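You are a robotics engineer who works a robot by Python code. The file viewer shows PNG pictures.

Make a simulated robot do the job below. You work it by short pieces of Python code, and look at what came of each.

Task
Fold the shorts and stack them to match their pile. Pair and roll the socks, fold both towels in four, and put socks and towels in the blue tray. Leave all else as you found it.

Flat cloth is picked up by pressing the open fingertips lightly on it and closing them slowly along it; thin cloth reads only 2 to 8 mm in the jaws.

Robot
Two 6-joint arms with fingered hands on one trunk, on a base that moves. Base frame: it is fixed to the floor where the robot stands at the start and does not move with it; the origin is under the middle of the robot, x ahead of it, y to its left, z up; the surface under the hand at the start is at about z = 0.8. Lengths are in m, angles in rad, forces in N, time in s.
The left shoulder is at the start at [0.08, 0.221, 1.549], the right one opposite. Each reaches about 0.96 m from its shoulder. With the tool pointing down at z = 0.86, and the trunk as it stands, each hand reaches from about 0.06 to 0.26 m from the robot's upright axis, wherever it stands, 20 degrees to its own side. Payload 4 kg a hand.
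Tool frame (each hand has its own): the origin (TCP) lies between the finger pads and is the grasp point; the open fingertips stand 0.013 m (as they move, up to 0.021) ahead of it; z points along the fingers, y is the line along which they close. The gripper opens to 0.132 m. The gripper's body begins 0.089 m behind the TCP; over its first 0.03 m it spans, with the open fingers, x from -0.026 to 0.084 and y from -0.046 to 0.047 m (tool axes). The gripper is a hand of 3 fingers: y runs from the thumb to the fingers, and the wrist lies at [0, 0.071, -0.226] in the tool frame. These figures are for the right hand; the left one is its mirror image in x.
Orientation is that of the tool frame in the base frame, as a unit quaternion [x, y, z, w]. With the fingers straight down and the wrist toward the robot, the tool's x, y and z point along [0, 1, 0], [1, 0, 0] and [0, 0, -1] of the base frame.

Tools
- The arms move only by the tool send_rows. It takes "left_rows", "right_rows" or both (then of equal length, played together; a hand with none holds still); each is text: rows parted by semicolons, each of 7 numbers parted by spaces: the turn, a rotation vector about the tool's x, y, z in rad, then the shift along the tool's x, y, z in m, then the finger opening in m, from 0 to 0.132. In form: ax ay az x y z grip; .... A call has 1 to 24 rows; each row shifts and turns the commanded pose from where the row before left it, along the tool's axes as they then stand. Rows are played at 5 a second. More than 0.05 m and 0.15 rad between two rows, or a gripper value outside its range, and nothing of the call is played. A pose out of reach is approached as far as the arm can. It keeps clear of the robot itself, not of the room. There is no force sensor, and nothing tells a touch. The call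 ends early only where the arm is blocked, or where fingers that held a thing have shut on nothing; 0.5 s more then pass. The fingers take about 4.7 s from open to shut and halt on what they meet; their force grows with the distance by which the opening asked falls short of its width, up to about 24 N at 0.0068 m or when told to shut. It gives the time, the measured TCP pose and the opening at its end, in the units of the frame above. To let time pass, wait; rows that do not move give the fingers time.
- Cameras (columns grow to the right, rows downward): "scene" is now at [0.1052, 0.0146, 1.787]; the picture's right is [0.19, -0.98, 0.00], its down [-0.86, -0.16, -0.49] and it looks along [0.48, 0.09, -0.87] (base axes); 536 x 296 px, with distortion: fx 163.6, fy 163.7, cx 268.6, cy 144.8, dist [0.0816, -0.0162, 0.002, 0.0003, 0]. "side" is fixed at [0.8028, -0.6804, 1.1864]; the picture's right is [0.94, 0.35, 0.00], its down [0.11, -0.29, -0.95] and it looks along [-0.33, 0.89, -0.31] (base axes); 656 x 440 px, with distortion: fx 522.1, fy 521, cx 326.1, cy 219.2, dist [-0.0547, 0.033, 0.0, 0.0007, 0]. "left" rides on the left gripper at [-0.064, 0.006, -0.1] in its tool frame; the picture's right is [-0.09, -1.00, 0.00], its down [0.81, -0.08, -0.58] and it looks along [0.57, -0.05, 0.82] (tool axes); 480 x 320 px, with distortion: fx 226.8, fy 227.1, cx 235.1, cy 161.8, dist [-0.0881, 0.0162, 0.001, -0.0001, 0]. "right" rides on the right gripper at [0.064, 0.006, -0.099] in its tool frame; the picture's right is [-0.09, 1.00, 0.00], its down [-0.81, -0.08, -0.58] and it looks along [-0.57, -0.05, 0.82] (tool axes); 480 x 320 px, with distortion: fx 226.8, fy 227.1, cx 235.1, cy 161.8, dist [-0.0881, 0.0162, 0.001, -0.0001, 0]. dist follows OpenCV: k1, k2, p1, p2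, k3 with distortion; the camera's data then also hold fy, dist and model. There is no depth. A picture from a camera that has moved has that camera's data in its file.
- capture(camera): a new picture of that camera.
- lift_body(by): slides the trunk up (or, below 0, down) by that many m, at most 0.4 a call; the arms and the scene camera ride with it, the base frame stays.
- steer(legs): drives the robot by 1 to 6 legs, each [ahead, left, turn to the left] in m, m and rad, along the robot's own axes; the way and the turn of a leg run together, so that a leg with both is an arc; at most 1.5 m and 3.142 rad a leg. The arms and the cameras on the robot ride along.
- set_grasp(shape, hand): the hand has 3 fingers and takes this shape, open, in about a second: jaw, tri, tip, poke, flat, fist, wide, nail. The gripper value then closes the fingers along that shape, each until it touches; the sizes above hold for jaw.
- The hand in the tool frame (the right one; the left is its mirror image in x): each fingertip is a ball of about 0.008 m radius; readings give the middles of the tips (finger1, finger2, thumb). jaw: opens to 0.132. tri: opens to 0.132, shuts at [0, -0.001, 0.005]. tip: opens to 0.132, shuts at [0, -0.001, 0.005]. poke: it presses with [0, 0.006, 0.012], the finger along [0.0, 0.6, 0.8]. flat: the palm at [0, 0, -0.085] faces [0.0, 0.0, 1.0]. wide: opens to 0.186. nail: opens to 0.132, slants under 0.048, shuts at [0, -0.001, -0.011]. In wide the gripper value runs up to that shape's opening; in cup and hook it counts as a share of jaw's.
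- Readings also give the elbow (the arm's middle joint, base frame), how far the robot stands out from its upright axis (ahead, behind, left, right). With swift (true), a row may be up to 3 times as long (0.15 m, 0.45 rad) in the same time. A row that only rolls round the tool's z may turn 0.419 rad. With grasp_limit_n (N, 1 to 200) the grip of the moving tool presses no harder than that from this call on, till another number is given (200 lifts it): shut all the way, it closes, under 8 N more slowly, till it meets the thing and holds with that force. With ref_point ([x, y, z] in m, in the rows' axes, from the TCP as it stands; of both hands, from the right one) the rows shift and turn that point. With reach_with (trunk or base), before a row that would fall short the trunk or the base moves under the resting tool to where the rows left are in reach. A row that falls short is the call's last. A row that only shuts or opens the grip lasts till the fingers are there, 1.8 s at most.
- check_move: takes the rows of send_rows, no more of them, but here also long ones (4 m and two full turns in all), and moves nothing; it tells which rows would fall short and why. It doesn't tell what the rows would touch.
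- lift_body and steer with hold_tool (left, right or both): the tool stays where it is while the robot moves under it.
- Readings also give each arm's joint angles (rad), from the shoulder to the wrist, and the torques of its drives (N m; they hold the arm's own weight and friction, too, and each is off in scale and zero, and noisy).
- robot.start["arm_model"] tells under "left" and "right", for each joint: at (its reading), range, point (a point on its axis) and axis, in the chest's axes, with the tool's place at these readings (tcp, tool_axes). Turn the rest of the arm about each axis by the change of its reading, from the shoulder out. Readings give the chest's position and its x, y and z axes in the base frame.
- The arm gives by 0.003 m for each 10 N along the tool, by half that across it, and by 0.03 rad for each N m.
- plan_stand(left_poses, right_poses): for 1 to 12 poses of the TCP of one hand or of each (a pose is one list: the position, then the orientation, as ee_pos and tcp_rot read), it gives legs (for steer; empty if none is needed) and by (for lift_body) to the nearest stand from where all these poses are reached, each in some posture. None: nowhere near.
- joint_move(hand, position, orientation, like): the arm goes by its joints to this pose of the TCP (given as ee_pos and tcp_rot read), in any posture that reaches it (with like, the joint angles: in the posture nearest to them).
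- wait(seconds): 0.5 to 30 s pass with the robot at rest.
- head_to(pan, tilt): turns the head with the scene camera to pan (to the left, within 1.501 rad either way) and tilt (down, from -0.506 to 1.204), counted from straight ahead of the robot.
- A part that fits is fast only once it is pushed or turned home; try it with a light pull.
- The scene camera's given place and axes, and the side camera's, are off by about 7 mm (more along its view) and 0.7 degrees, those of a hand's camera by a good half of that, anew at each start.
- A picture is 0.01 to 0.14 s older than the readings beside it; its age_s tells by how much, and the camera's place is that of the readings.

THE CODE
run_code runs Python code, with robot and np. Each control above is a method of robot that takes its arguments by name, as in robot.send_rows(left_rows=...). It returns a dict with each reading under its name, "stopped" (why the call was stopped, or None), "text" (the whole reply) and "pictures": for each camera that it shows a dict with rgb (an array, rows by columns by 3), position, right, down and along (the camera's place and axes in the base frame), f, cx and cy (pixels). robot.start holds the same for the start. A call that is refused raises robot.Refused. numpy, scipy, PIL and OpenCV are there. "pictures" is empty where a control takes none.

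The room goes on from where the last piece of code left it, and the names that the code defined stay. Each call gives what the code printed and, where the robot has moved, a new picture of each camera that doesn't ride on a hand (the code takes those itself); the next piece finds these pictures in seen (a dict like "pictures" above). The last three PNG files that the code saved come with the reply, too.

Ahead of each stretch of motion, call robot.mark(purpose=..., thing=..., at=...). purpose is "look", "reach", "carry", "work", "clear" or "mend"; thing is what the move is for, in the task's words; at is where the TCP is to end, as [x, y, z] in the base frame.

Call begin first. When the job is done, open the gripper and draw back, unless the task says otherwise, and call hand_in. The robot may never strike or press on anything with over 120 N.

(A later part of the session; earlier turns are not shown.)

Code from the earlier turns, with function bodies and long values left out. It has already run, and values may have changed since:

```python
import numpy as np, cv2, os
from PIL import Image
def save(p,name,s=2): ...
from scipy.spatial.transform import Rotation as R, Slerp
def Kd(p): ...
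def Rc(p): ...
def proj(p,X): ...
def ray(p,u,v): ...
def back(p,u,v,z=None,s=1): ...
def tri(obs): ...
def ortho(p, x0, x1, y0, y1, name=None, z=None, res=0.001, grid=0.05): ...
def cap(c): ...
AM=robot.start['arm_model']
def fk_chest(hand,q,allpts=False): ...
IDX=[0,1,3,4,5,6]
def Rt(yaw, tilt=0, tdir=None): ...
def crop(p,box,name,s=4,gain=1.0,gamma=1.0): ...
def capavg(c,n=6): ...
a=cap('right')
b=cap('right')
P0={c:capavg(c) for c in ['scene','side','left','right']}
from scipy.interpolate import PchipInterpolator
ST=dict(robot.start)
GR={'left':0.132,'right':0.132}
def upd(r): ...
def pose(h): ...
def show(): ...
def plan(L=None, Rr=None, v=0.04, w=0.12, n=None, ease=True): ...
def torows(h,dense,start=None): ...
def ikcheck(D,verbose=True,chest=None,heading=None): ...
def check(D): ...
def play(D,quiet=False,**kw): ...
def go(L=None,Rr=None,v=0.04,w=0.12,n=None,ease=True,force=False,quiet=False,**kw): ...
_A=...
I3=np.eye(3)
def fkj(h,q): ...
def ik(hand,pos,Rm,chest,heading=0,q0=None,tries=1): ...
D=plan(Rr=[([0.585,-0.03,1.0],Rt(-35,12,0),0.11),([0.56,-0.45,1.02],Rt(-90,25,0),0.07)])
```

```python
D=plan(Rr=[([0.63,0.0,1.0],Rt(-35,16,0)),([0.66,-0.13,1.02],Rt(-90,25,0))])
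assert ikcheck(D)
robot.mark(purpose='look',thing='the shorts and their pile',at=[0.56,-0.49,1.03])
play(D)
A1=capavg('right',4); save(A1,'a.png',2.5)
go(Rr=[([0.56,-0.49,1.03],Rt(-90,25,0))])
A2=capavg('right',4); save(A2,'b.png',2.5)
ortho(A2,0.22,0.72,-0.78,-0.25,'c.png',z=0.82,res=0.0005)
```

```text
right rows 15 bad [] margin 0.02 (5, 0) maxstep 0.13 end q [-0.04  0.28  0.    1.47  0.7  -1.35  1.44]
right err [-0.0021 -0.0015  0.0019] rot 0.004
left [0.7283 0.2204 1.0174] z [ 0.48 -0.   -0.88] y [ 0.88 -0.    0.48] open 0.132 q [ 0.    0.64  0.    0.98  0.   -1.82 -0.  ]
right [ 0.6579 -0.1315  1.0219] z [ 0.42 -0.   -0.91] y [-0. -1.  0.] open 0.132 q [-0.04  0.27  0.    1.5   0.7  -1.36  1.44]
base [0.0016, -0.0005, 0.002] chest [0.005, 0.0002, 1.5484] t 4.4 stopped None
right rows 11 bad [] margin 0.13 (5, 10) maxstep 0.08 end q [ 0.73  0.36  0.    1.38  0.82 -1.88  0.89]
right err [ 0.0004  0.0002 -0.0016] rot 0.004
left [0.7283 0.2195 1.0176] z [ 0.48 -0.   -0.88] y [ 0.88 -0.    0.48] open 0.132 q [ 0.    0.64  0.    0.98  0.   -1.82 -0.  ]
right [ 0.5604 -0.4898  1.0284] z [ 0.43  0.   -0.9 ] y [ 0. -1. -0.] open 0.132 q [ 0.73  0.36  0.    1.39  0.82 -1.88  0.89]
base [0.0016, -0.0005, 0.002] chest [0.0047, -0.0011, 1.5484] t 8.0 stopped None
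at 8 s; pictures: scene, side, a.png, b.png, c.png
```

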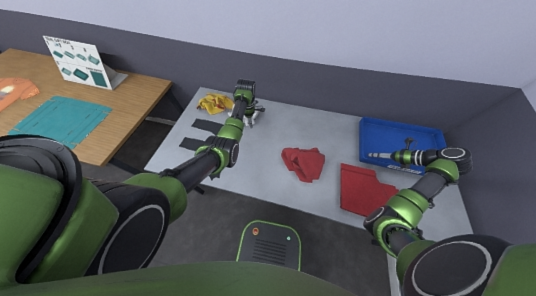

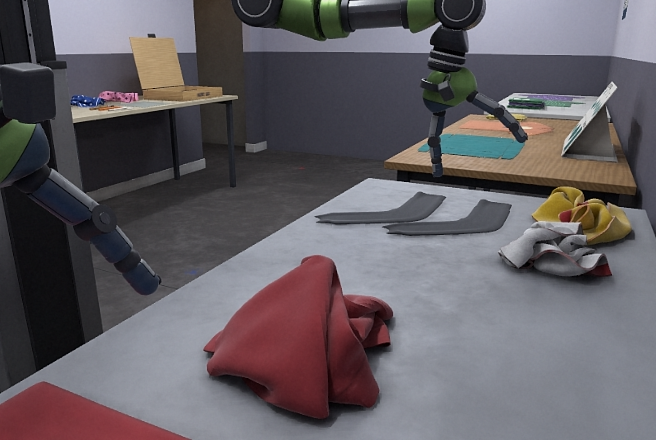

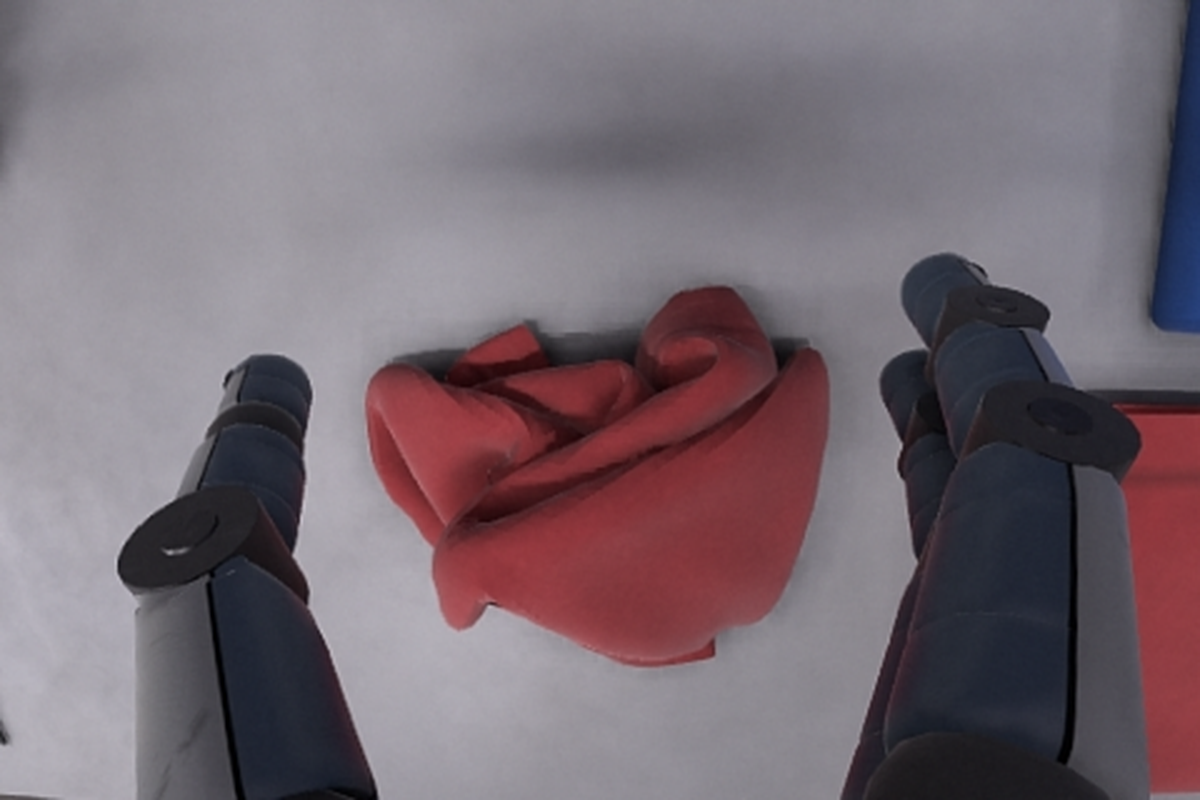

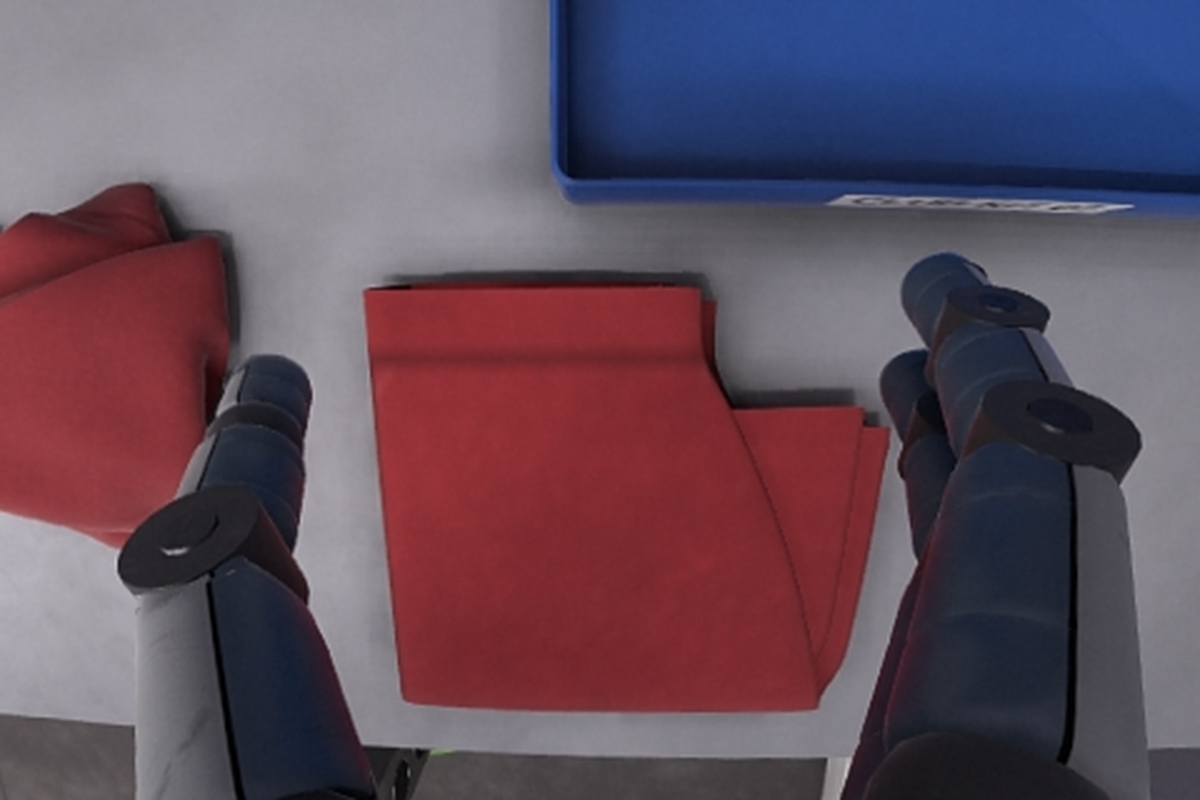

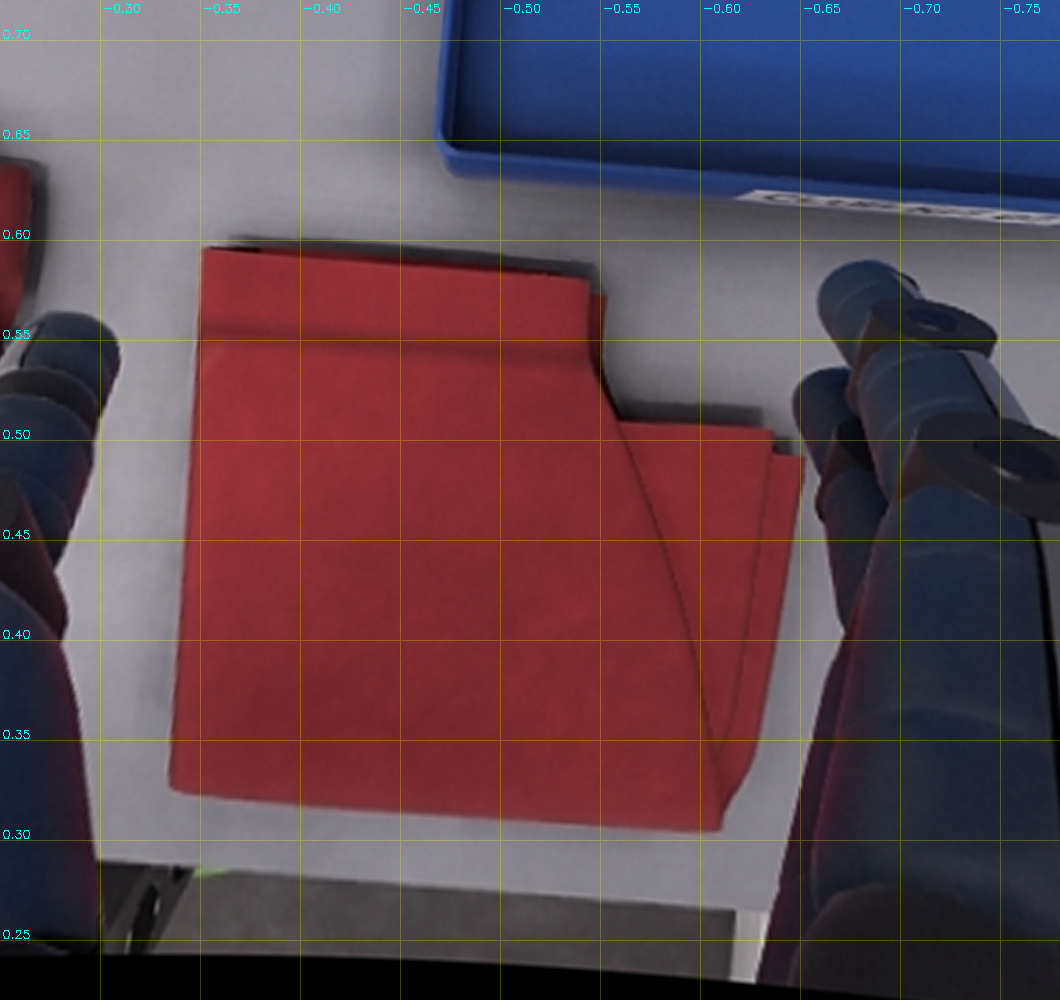

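```python
def c2(box,s,u,v): return (box[0]+(u+.5)/s-.5, box[1]+(v+.5)/s-.5)
bx=(120,70,330,320)
for nm,(u0,v0),(u1,v1) in [('waist spine',(684,953),(365,290)),('waist out',(664,1146),(700,288)),('fold spine',(86,972),(402,699)),('fold out',(215,1213),(818,708))]:
    a=c2(bx,5,u0,v0); print(nm,tri([(P0['right'],a[0],a[1],1),(A2,u1,v1,2.5)]))
a=c2((0,230),3.5,150,531); print('side/fold spine',tri([(P0['side'],a[0],a[1],1),(A2,402,699,2.5)]))
# shorts features
for nm,(u0,v0),(u1,v1) in [('flap',(880,418),(525,324)),('hem',(252,693),(715,657))]:
    a=c2(bx,5,u0,v0); print(nm,tri([(P0['right'],a[0],a[1],1),(A1,u1,v1,2.5)]))
crop(A1,(135,100,345,280),'a.png',6,gain=1.35)
crop(A2,(0,50,120,240),'b.png',6,gain=1.5)
crop(P0['side'],(190,245,410,430),'c.png',6,gain=1.7)
```

```text
waist spine (array([ 0.59449362, -0.35118046,  0.81732405]), [0.0015, 0.0015])
waist out (array([ 0.57776442, -0.54500152,  0.81689525]), [0.0023, 0.0023])
fold spine (array([ 0.32868136, -0.33563774,  0.82426585]), [0.0013, 0.0013])
fold out (array([ 0.30403623, -0.61066554,  0.82064764]), [0.0013, 0.0013])
side/fold spine (array([ 0.34385029, -0.34348128,  0.84082986]), [0.0012, 0.0012])
flap (array([ 0.66435928, -0.08606565,  0.80407313]), [0.0006, 0.0006])
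hem (array([ 0.43960403, -0.18798627,  0.8035711 ]), [0.0009, 0.0009])
at 8 s; pictures: a.png, b.png, c.png
```

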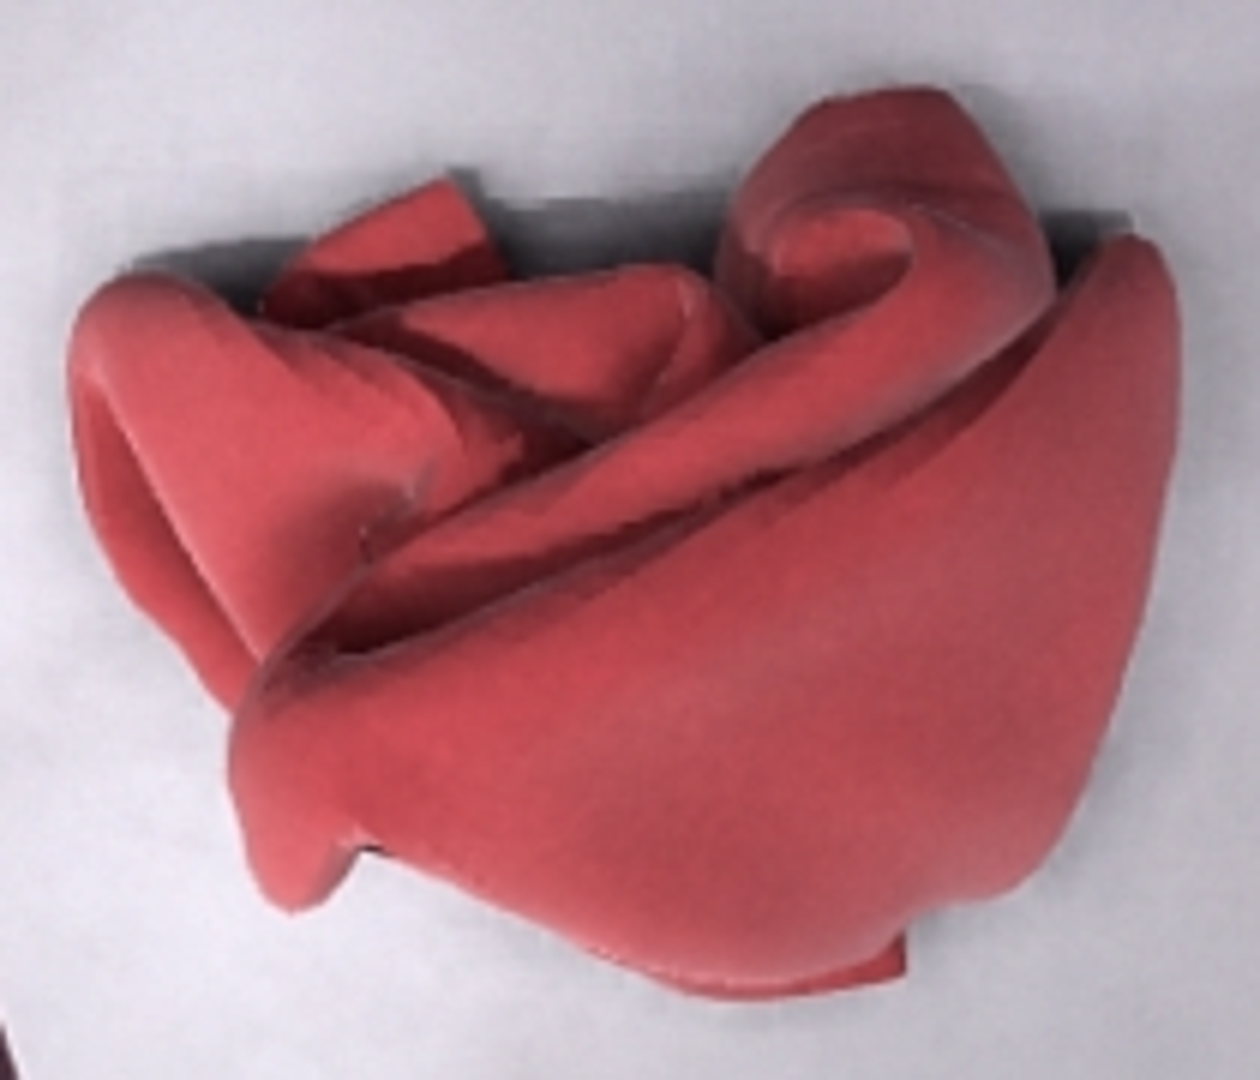

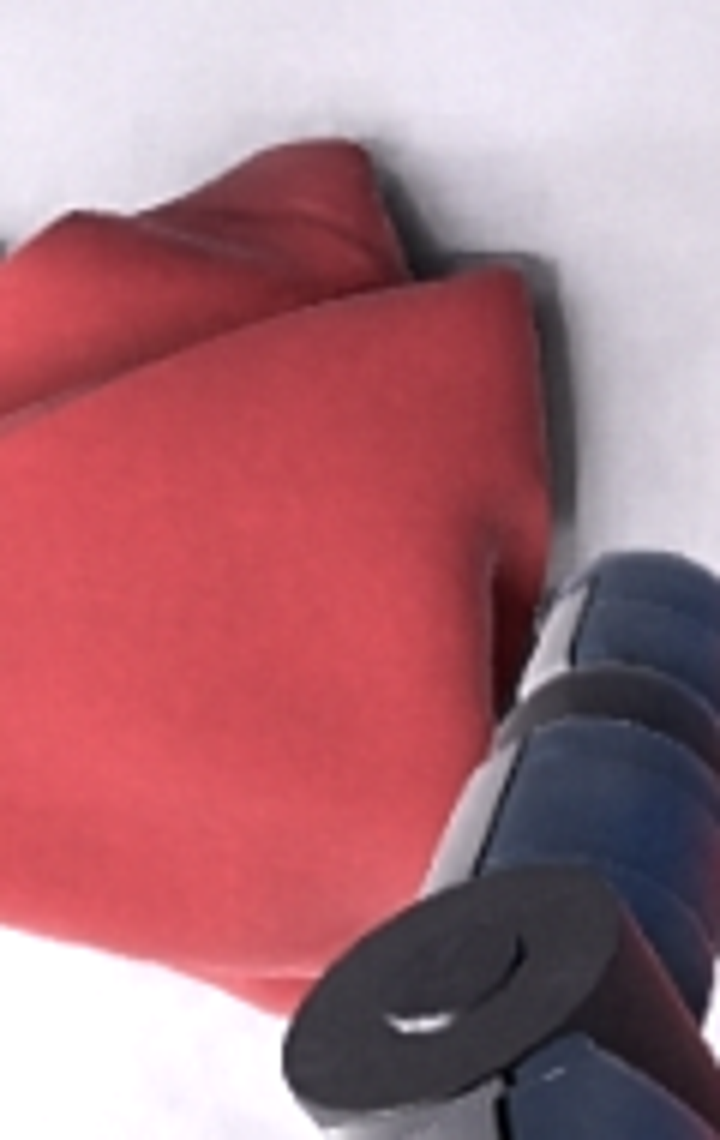

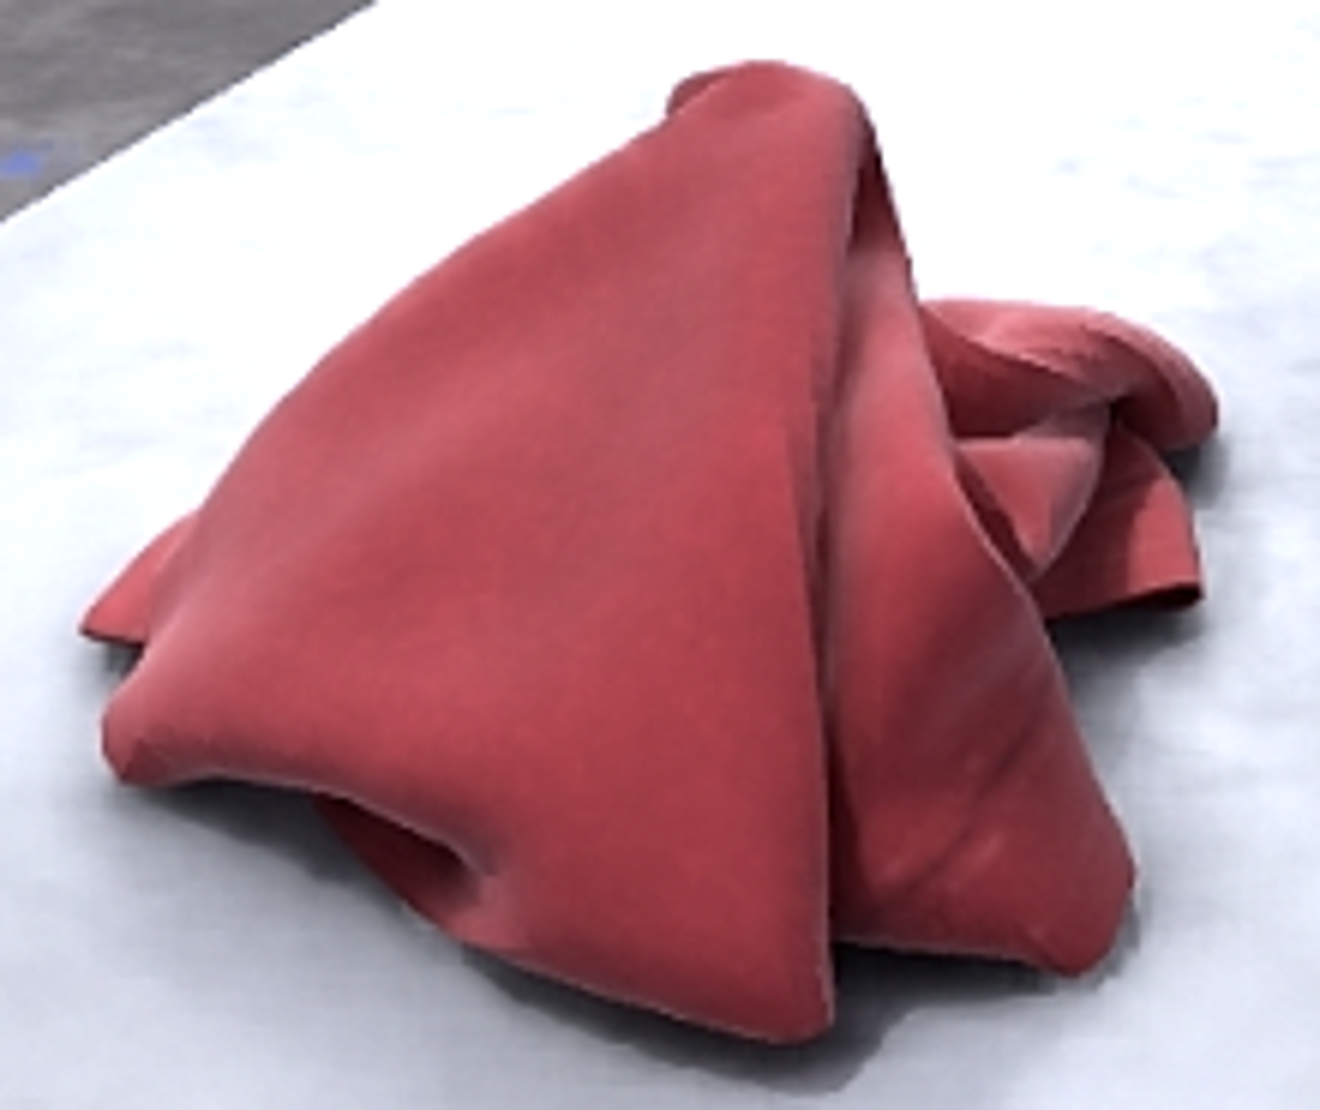

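```python
S1=capavg('side',12)
def enh(p,box,name,s=10,ch=0,lo=None,hi=None):
    a=p['rgb'][box[1]:box[3],box[0]:box[2]].astype(float)
    g=a[:,:,ch]; m=(a[:,:,0]>a[:,:,1]*1.4)
    lo=lo or np.percentile(g[m],1); hi=hi or np.percentile(g[m],99)
    g=np.clip((g-lo)/(hi-lo),0,1)*255
    im=Image.fromarray(g.astype(np.uint8)); im.resize((int(im.width*s),int(im.height*s)),Image.BICUBIC).save(name)
enh(S1,(315,285,405,425),'a.png',9)
enh(A1,(165,105,335,200),'b.png',9)
enh(P0['right'],(150,80,310,250),'c.png',7)
```

```text
at 8 s; pictures: a.png, b.png, c.png
```

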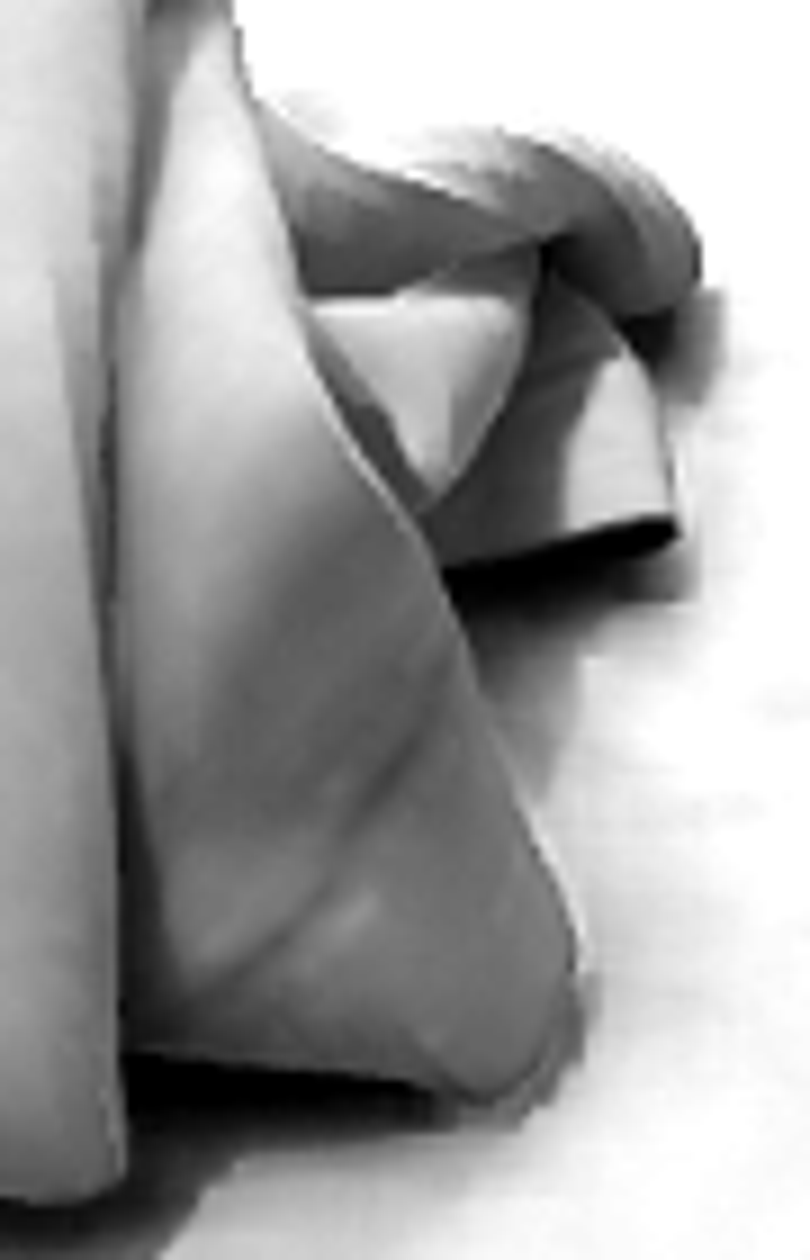

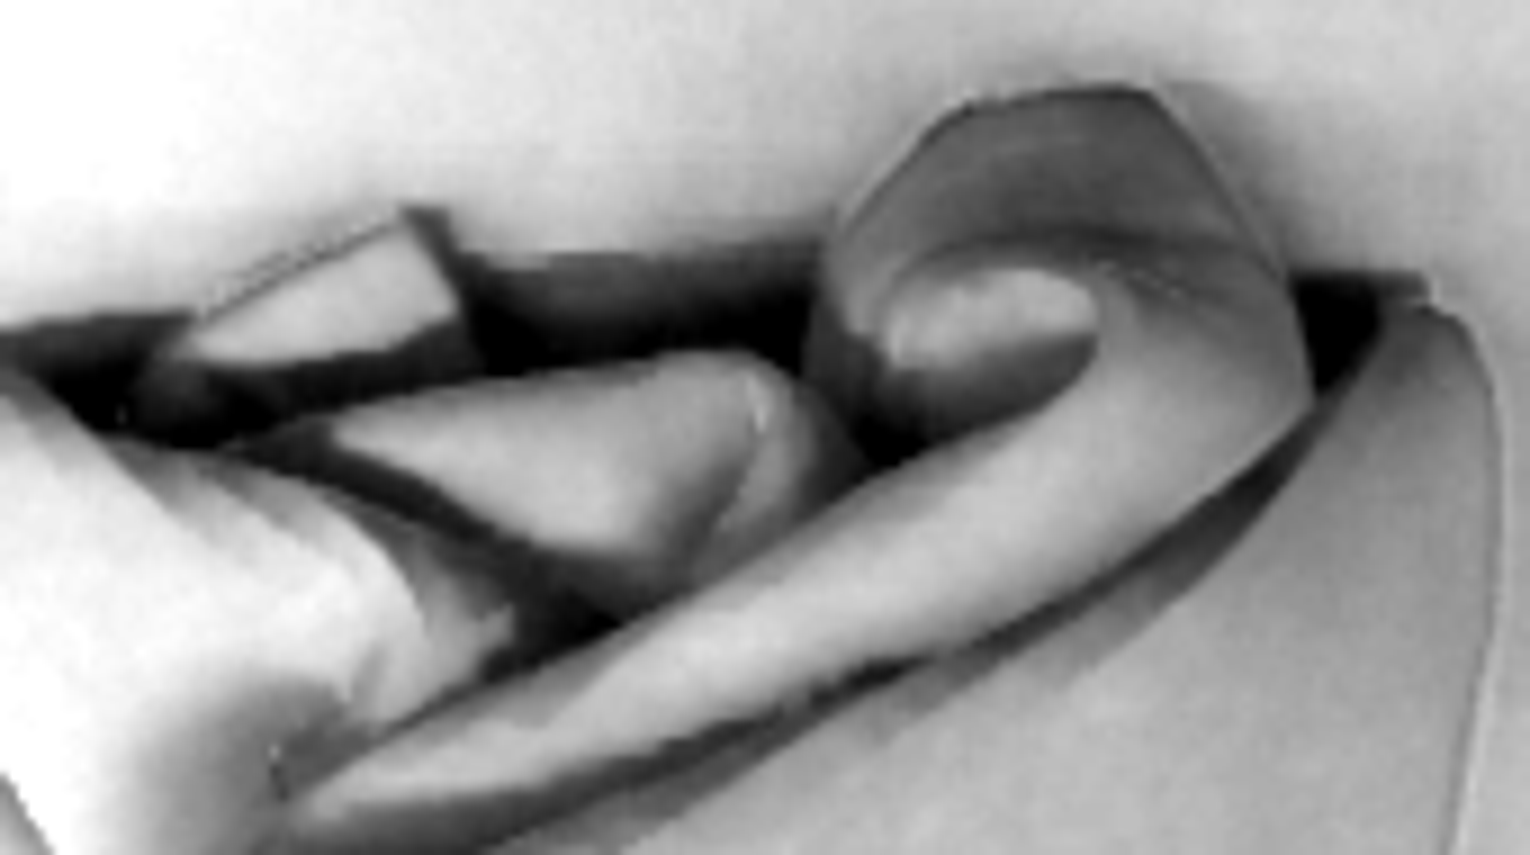

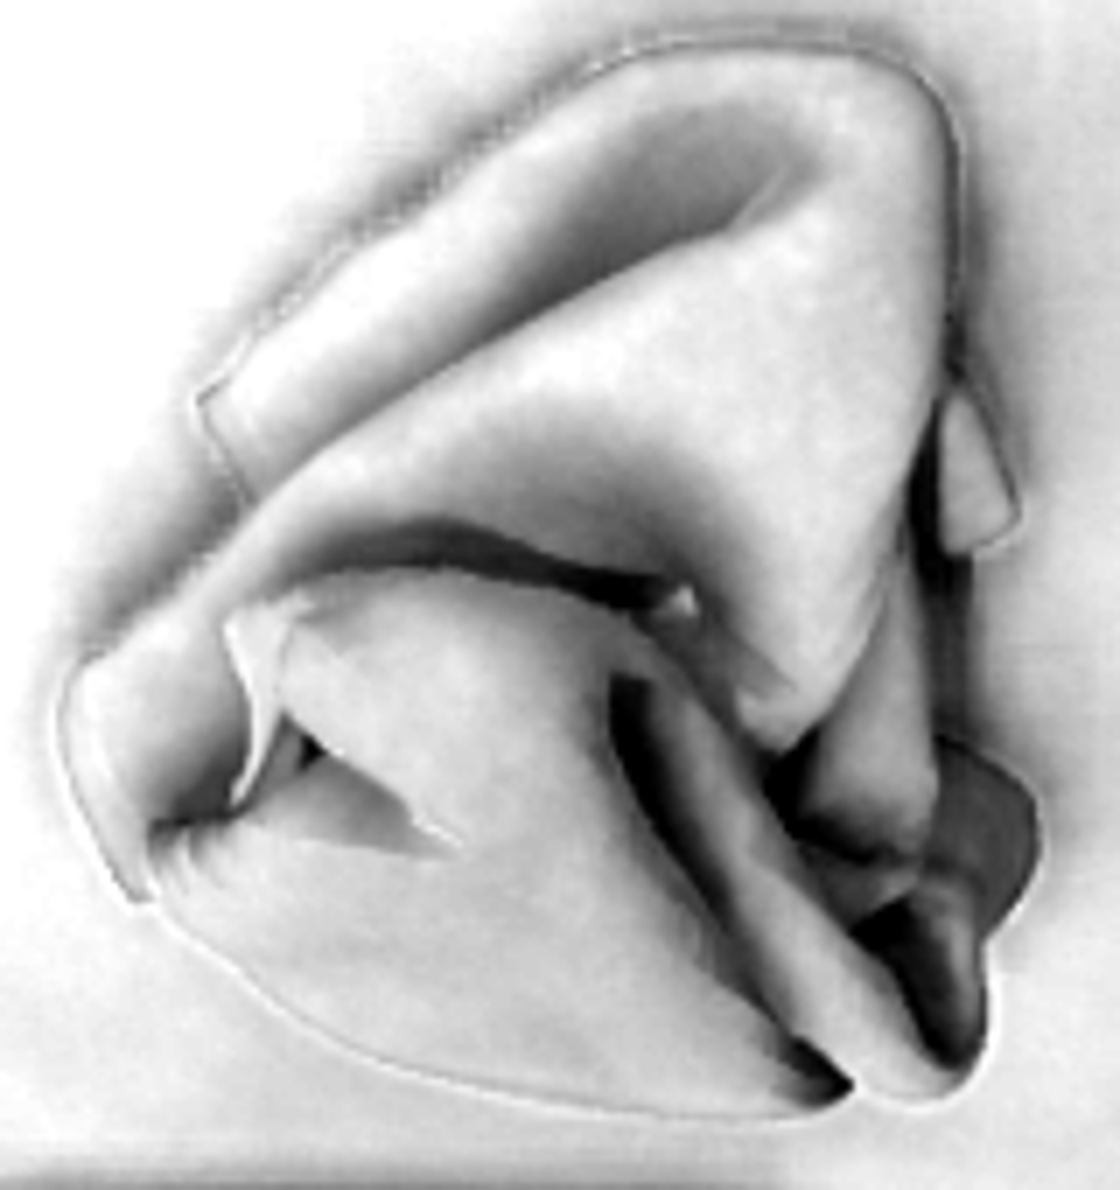

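```python
def ob(p,box,s,u,v):
    a=c2(box,s,u,v); return (p,a[0],a[1],1)
bs=(315,285);ba=(165,105);br=(150,80)
print('corner',tri([ob(S1,bs,9,678,528),ob(A1,ba,9,405,212),ob(P0['right'],br,7,1020,522)]))
print('corner',tri([ob(A1,ba,9,405,212),ob(P0['right'],br,7,1020,522)]))
print('shadow/edge',tri([ob(S1,bs,9,565,532),ob(A1,ba,9,458,315),ob(P0['right'],br,7,950,555)]))
print('shadow/seam',tri([ob(S1,bs,9,620,352),ob(A1,ba,9,185,352),ob(P0['right'],br,7,958,392)]))
print('shadow/seam',tri([ob(A1,ba,9,185,352),ob(P0['right'],br,7,958,392)]))
print('fold tip',tri([ob(S1,bs,9,432,505),ob(A1,ba,9,750,360),ob(P0['right'],br,7,930,830)]))
print('fold tip',tri([ob(A1,ba,9,750,360),ob(P0['right'],br,7,930,830)]))
print('fold2',tri([ob(S1,bs,9,520,310),ob(A1,ba,9,720,355)]))
print('waist fold',tri([ob(S1,bs,9,575,970),ob(A1,ba,9,1140,90)]))
print('peak',tri([ob(P0['side'],(190,245),6,760,65),ob(A1,(135,100),6,270,740)]))
ortho(A1,0.40,0.74,-0.32,0.06,'a.png',z=0.805,res=0.0004,grid=0.02)
```

```text
corner (array([ 0.66635752, -0.08493313,  0.80960966]), [0.0043, 0.0018, 0.0042])
corner (array([ 0.66490823, -0.08660113,  0.80523968]), [0.0019, 0.0019])
shadow/edge (array([ 0.65048896, -0.09182374,  0.81003354]), [0.0046, 0.002, 0.0033])
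shadow/seam (array([ 0.64854154, -0.04816677,  0.81631373]), [0.0034, 0.0019, 0.0023])
shadow/seam (array([ 0.64724194, -0.04919311,  0.81295796]), [0.0004, 0.0004])
fold tip (array([ 0.64281633, -0.13971054,  0.84243511]), [0.0053, 0.001, 0.0043])
fold tip (array([ 0.64022464, -0.14014259,  0.84294918]), [0.0017, 0.0017])
fold2 (array([ 0.65188953, -0.13417485,  0.87176597]), [0.0062, 0.0062])
waist fold (array([ 0.68097027, -0.2017776 ,  0.81925509]), [0.0049, 0.0049])
peak (array([ 0.56192374, -0.05826948,  0.90983675]), [0.0065, 0.0065])
at 8 s; pictures: a.png
```

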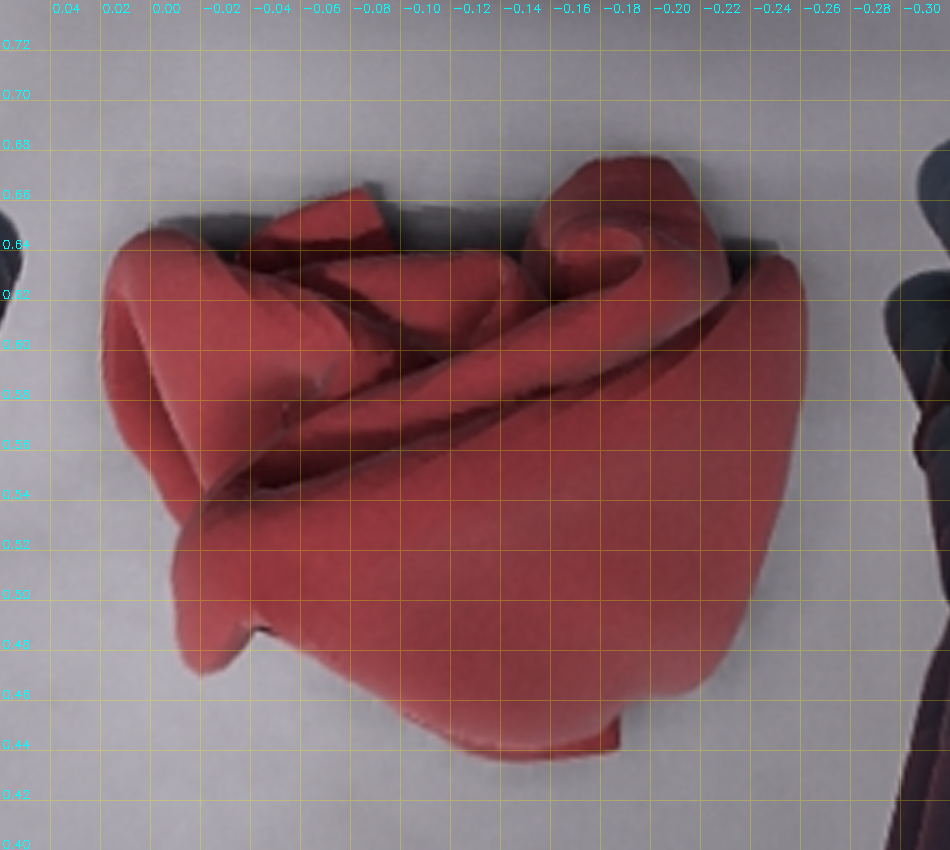

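```python
C=np.array([0.665,-0.086,0]); u=np.array([-0.43,0.90,0]); w_=np.array([-0.90,-0.43,0])
Rg=Rt(112,25,202)
G1=C+0.018*u+0.017*w_+[0,0,0.815]
pre=G1-0.07*Rg[:,2]+[0.01,0,0.0]
print(G1,pre)
ch=np.array(ST['chest position'])+[0.17,0,0]
for p_ in [G1,pre]:
    print(ik('left',p_,Rg,ch,tries=6))
robot.mark(purpose='reach',thing='waistband corner of the shorts',at=[float(x) for x in G1])
upd(robot.steer(legs=[[0.17,0,0]])); show()
D=plan(L=[([0.83,0.15,0.99],Rt(55,15,0),0.10),([0.74,-0.02,0.94],Rt(105,10,202),0.065),(pre,Rg,0.045)],Rr=[([0.68,-0.47,1.03],Rt(-90,25,0)),([0.62,-0.44,1.03],Rt(-90,25,0)),([0.60,-0.43,1.03],Rt(-90,25,0))])
ikcheck(D); check(D)
```

```text
[ 0.64196 -0.07711  0.815  ] [ 0.67938914 -0.06602791  0.87844155]
(array([-0.40807251,  0.64579464,  0.        ,  0.21134647,  1.0718325 ,
       -0.88321648,  1.79457712]), 0.002212690047998282)
(array([-0.35817067,  0.52278577,  0.        ,  0.66937137,  0.88062877,
       -1.11915179,  2.0997988 ]), 9.67881850873677e-06)
left [0.8991 0.2176 1.0165] z [ 0.47 -0.   -0.88] y [ 0.88 -0.    0.47] open 0.132 q [ 0.    0.64  0.    0.98  0.   -1.82 -0.  ]
right [ 0.7297 -0.4913  1.0273] z [ 0.42  0.   -0.91] y [ 0. -1. -0.] open 0.132 q [ 0.73  0.36  0.    1.39  0.82 -1.88  0.89]
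base [0.1685, -0.0006, -0.002] chest [0.1755, -0.0015, 1.5483] t 10.2 stopped None
left rows 20 bad [] margin 0.15 (5, 3) maxstep 0.16 end q [-0.36  0.51  0.    0.68  0.88 -1.12  2.1 ]
right rows 20 bad [(17, 0.003), (18, 0.005), (19, 0.006)] margin 0.00 (5, 16) maxstep 0.03 end q [ 0.83 -0.    0.    1.86  0.85 -2.01  0.91]
right hand would fall short: row 19 (row 19: joint 5 at its end (1 is at the shoulder); short by 0.01 m and 0.0 rad; no clear posture reaches the last pose from here; it does with the base -0.071 m ahead and 0.071 to the left; it does with the tool turned by [0.0, -0.262, 0.0] rad about the base axes; with reach_with the robot looks for a place from which the rows are in reach)
left fingertips at the last pose, as now bent (base frame): [[0.658, 0.007, 0.87], [0.637, -0.001, 0.88], [0.703, -0.135, 0.876]]
right fingertips at the last pose, as now bent (base frame): [[0.611, -0.504, 1.031], [0.59, -0.504, 1.021], [0.6, -0.355, 1.027]]
at 10 s; pictures: scene, side
```

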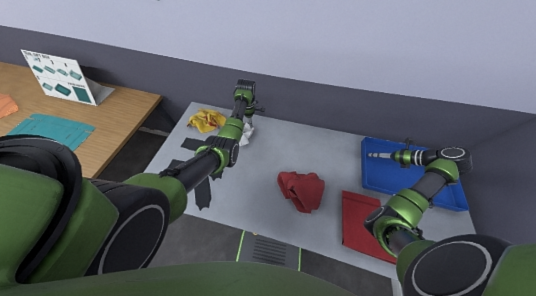

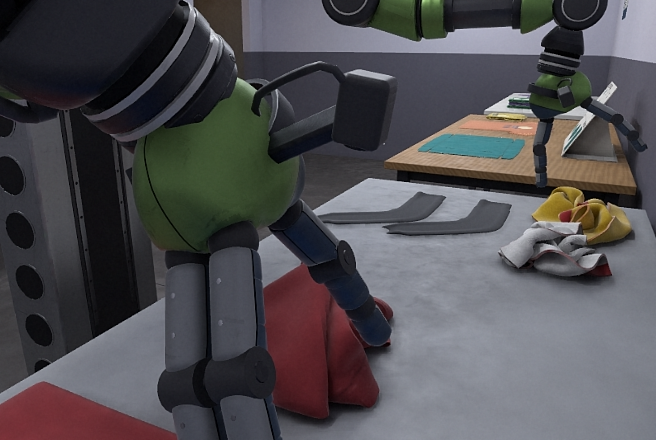

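```python
B1=capavg('left',4); B2=capavg('right',4); B3=capavg('scene',4)
D=plan(L=[([0.83,0.15,1.01],Rt(55,20,0),0.10),([0.745,0.0,0.985],Rt(100,5,202),0.065),(pre+[0,0,0.06],Rg,0.045)],
       Rr=[([0.66,-0.47,1.05],Rt(-100,30,0),0.1),([0.58,-0.45,1.07],Rt(-115,38,0),0.08),([0.54,-0.44,1.08],Rt(-125,42,0),0.07)])
assert ikcheck(D); check(D)
play(D)
upd(robot.lift_body(by=-0.06)); show()
print(ST['left_fingertips'],ST['right_fingertips'])
L1=capavg('left',4); save(L1,'a.png',2.5)
save(B1,'b.png',2.5)
```

```text
left rows 20 bad [] margin 0.15 (5, 3) maxstep 0.15 end q [-0.36  0.42  0.    1.02  0.81 -1.29  2.3 ]
right rows 20 bad [] margin 0.12 (5, 7) maxstep 0.04 end q [ 1.19 -0.22  0.    2.04  1.29 -1.85  1.12]
every row is in reach
left fingertips at the last pose, as now bent (base frame): [[0.657, 0.007, 0.93], [0.637, -0.001, 0.94], [0.703, -0.135, 0.936]]
right fingertips at the last pose, as now bent (base frame): [[0.517, -0.508, 1.055], [0.502, -0.494, 1.041], [0.573, -0.379, 1.106]]
left err [-0.0022  0.0009  0.0002] rot 0.005
right err [-0.0015 -0.0003  0.0004] rot 0.003
left [ 0.6772 -0.0651  0.9386] z [-0.39 -0.16 -0.91] y [-0.37  0.93 -0.  ] open 0.044 q [-0.36  0.42  0.    1.04  0.81 -1.29  2.31]
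right [ 0.5385 -0.4403  1.0804] z [ 0.67 -0.   -0.74] y [-0.43 -0.82 -0.38] open 0.0692 q [ 1.2  -0.22  0.    2.04  1.3  -1.85  1.12]
base [0.1684, -0.0006, -0.002] chest [0.1715, -0.0015, 1.5484] t 15.5 stopped None
left [ 0.6768 -0.0649  0.8804] z [-0.39 -0.16 -0.91] y [-0.37  0.93 -0.  ] open 0.044 q [-0.36  0.41  0.    1.06  0.8  -1.3   2.31]
right [ 0.5382 -0.4399  1.0215] z [ 0.67 -0.   -0.74] y [-0.43 -0.82 -0.38] open 0.0692 q [ 1.2  -0.22  0.    2.04  1.3  -1.85  1.12]
base [0.1684, -0.0006, -0.002] chest [0.1716, -0.0015, 1.4883] t 16.7 stopped None
[[-0.0111, 0.0305, 0.0046], [0.0119, 0.0301, 0.0054], [0.0002, -0.0311, 0.0036]] [[0.0111, 0.0434, 0.0046], [-0.0124, 0.0424, 0.0048], [-0.0001, -0.0438, 0.0039]]
at 17 s; pictures: scene, side, a.png, b.png
```

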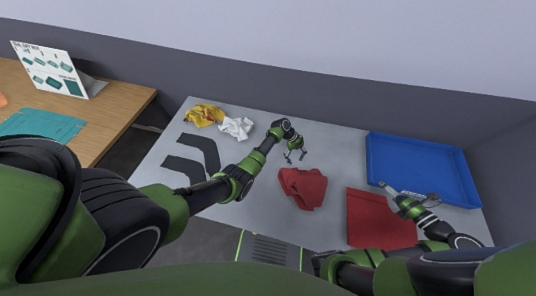

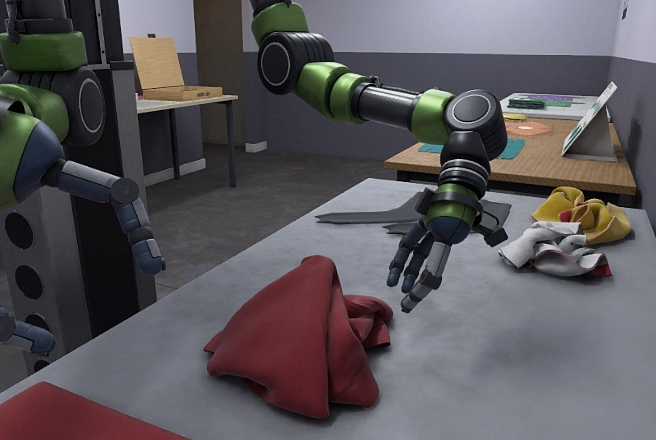

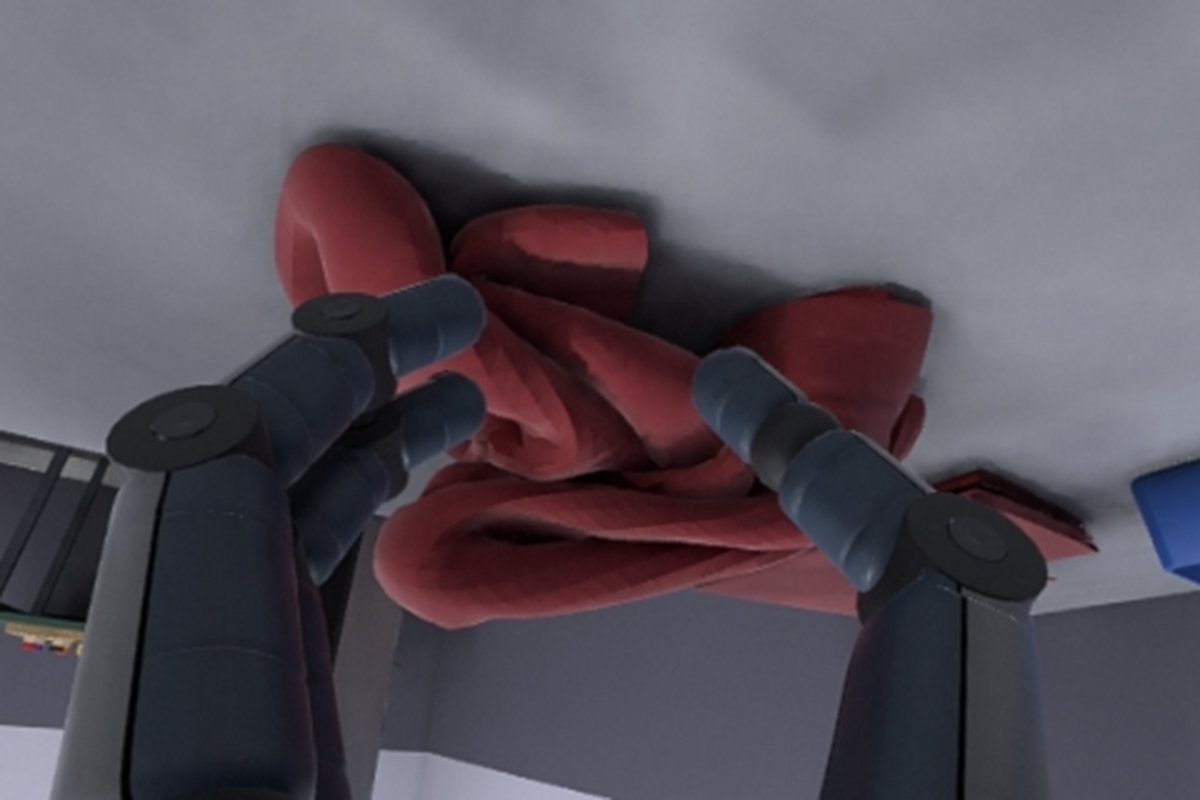

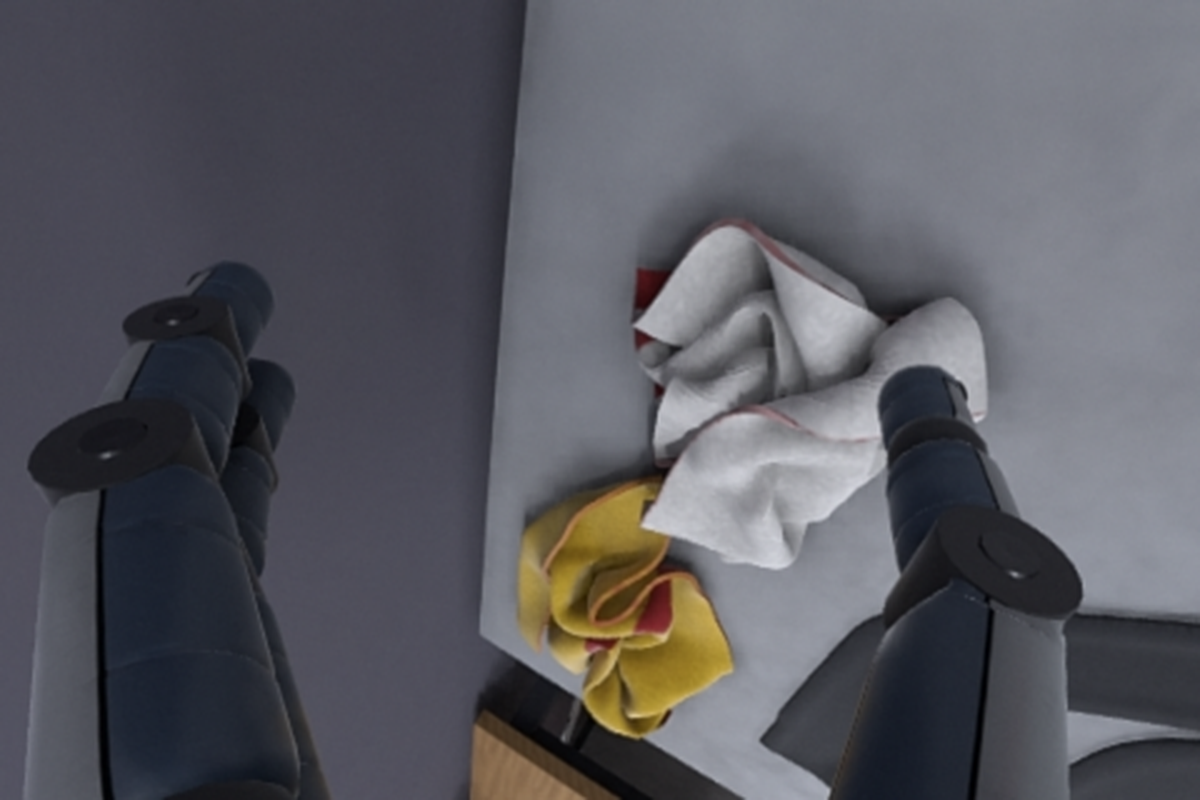

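```python
print(tri([(L1,645,222,2.5),ob(A1,ba,9,405,212),ob(P0['right'],br,7,1020,522)]))
print(back(L1,645,222,0.806,2.5), back(L1,530,207,0.808,2.5))
def tips(h):
    p,m=pose(h); return np.round(np.array(ST[h+'_fingertips'])@m.T+p,4)
def st(h): print(h,'tips',ST[h+'_fingertips'],'open',ST[h+'_opening'],'tau',ST[h+'_joint torques']); print(tips(h))
st('left')
Rg=Rt(112,17,202)
G1=C+0.017*u+0.016*w_+[0,0,0.8145]
go(L=[(G1+[0.017,0.005,0.022],Rt(112,20,202)),(G1,Rg)],v=0.015)
st('left')
L2=capavg('left',3); save(L2,'a.png',2.5)
crop(capavg('side',3),(280,200,480,400),'b.png',5,gain=1.5)
```

```text
(array([ 0.66456283, -0.0867637 ,  0.8072555 ]), [0.0012, 0.0022, 0.002])
[ 0.66265946 -0.08864004  0.806     ] [ 0.65267366 -0.05410669  0.808     ]
left tips [[-0.0111, 0.0305, 0.0046], [0.0119, 0.0301, 0.0054], [0.0002, -0.0311, 0.0036]] open 0.044 tau [-1.74, 14.46, 0.81, 9.25, 0.38, -0.02, -0.05]
[[ 0.673  -0.0336  0.8715]
 [ 0.6535 -0.0418  0.8804]
 [ 0.6868 -0.0944  0.8773]]
left rows 7 bad [] margin 0.72 (6, 0) maxstep 0.04 end q [-0.44  0.32  0.    1.02  0.75 -1.07  2.23]
left err [0.0022 0.0002 0.003 ] rot 0.011
left [ 0.6455 -0.0774  0.8175] z [-0.27 -0.1  -0.96] y [-0.38  0.93  0.01] open 0.0448 q [-0.45  0.31  0.    1.05  0.73 -1.08  2.25]
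right [ 0.5379 -0.4397  1.0209] z [ 0.67 -0.   -0.74] y [-0.43 -0.82 -0.38] open 0.0692 q [ 1.2  -0.22  0.    2.04  1.3  -1.85  1.12]
base [0.1684, -0.0005, -0.002] chest [0.1702, -0.0011, 1.4888] t 18.6 stopped None
left tips [[-0.0111, 0.0305, 0.0046], [0.0117, 0.0296, 0.0048], [0.0002, -0.0311, 0.0036]] open 0.0448 tau [-2.39, 6.31, 0.75, 5.86, -0.27, -0.01, -0.24]
[[ 0.6427 -0.0456  0.8102]
 [ 0.6227 -0.0547  0.8165]
 [ 0.6561 -0.1067  0.8139]]
at 19 s; pictures: scene, side, a.png, b.png
```

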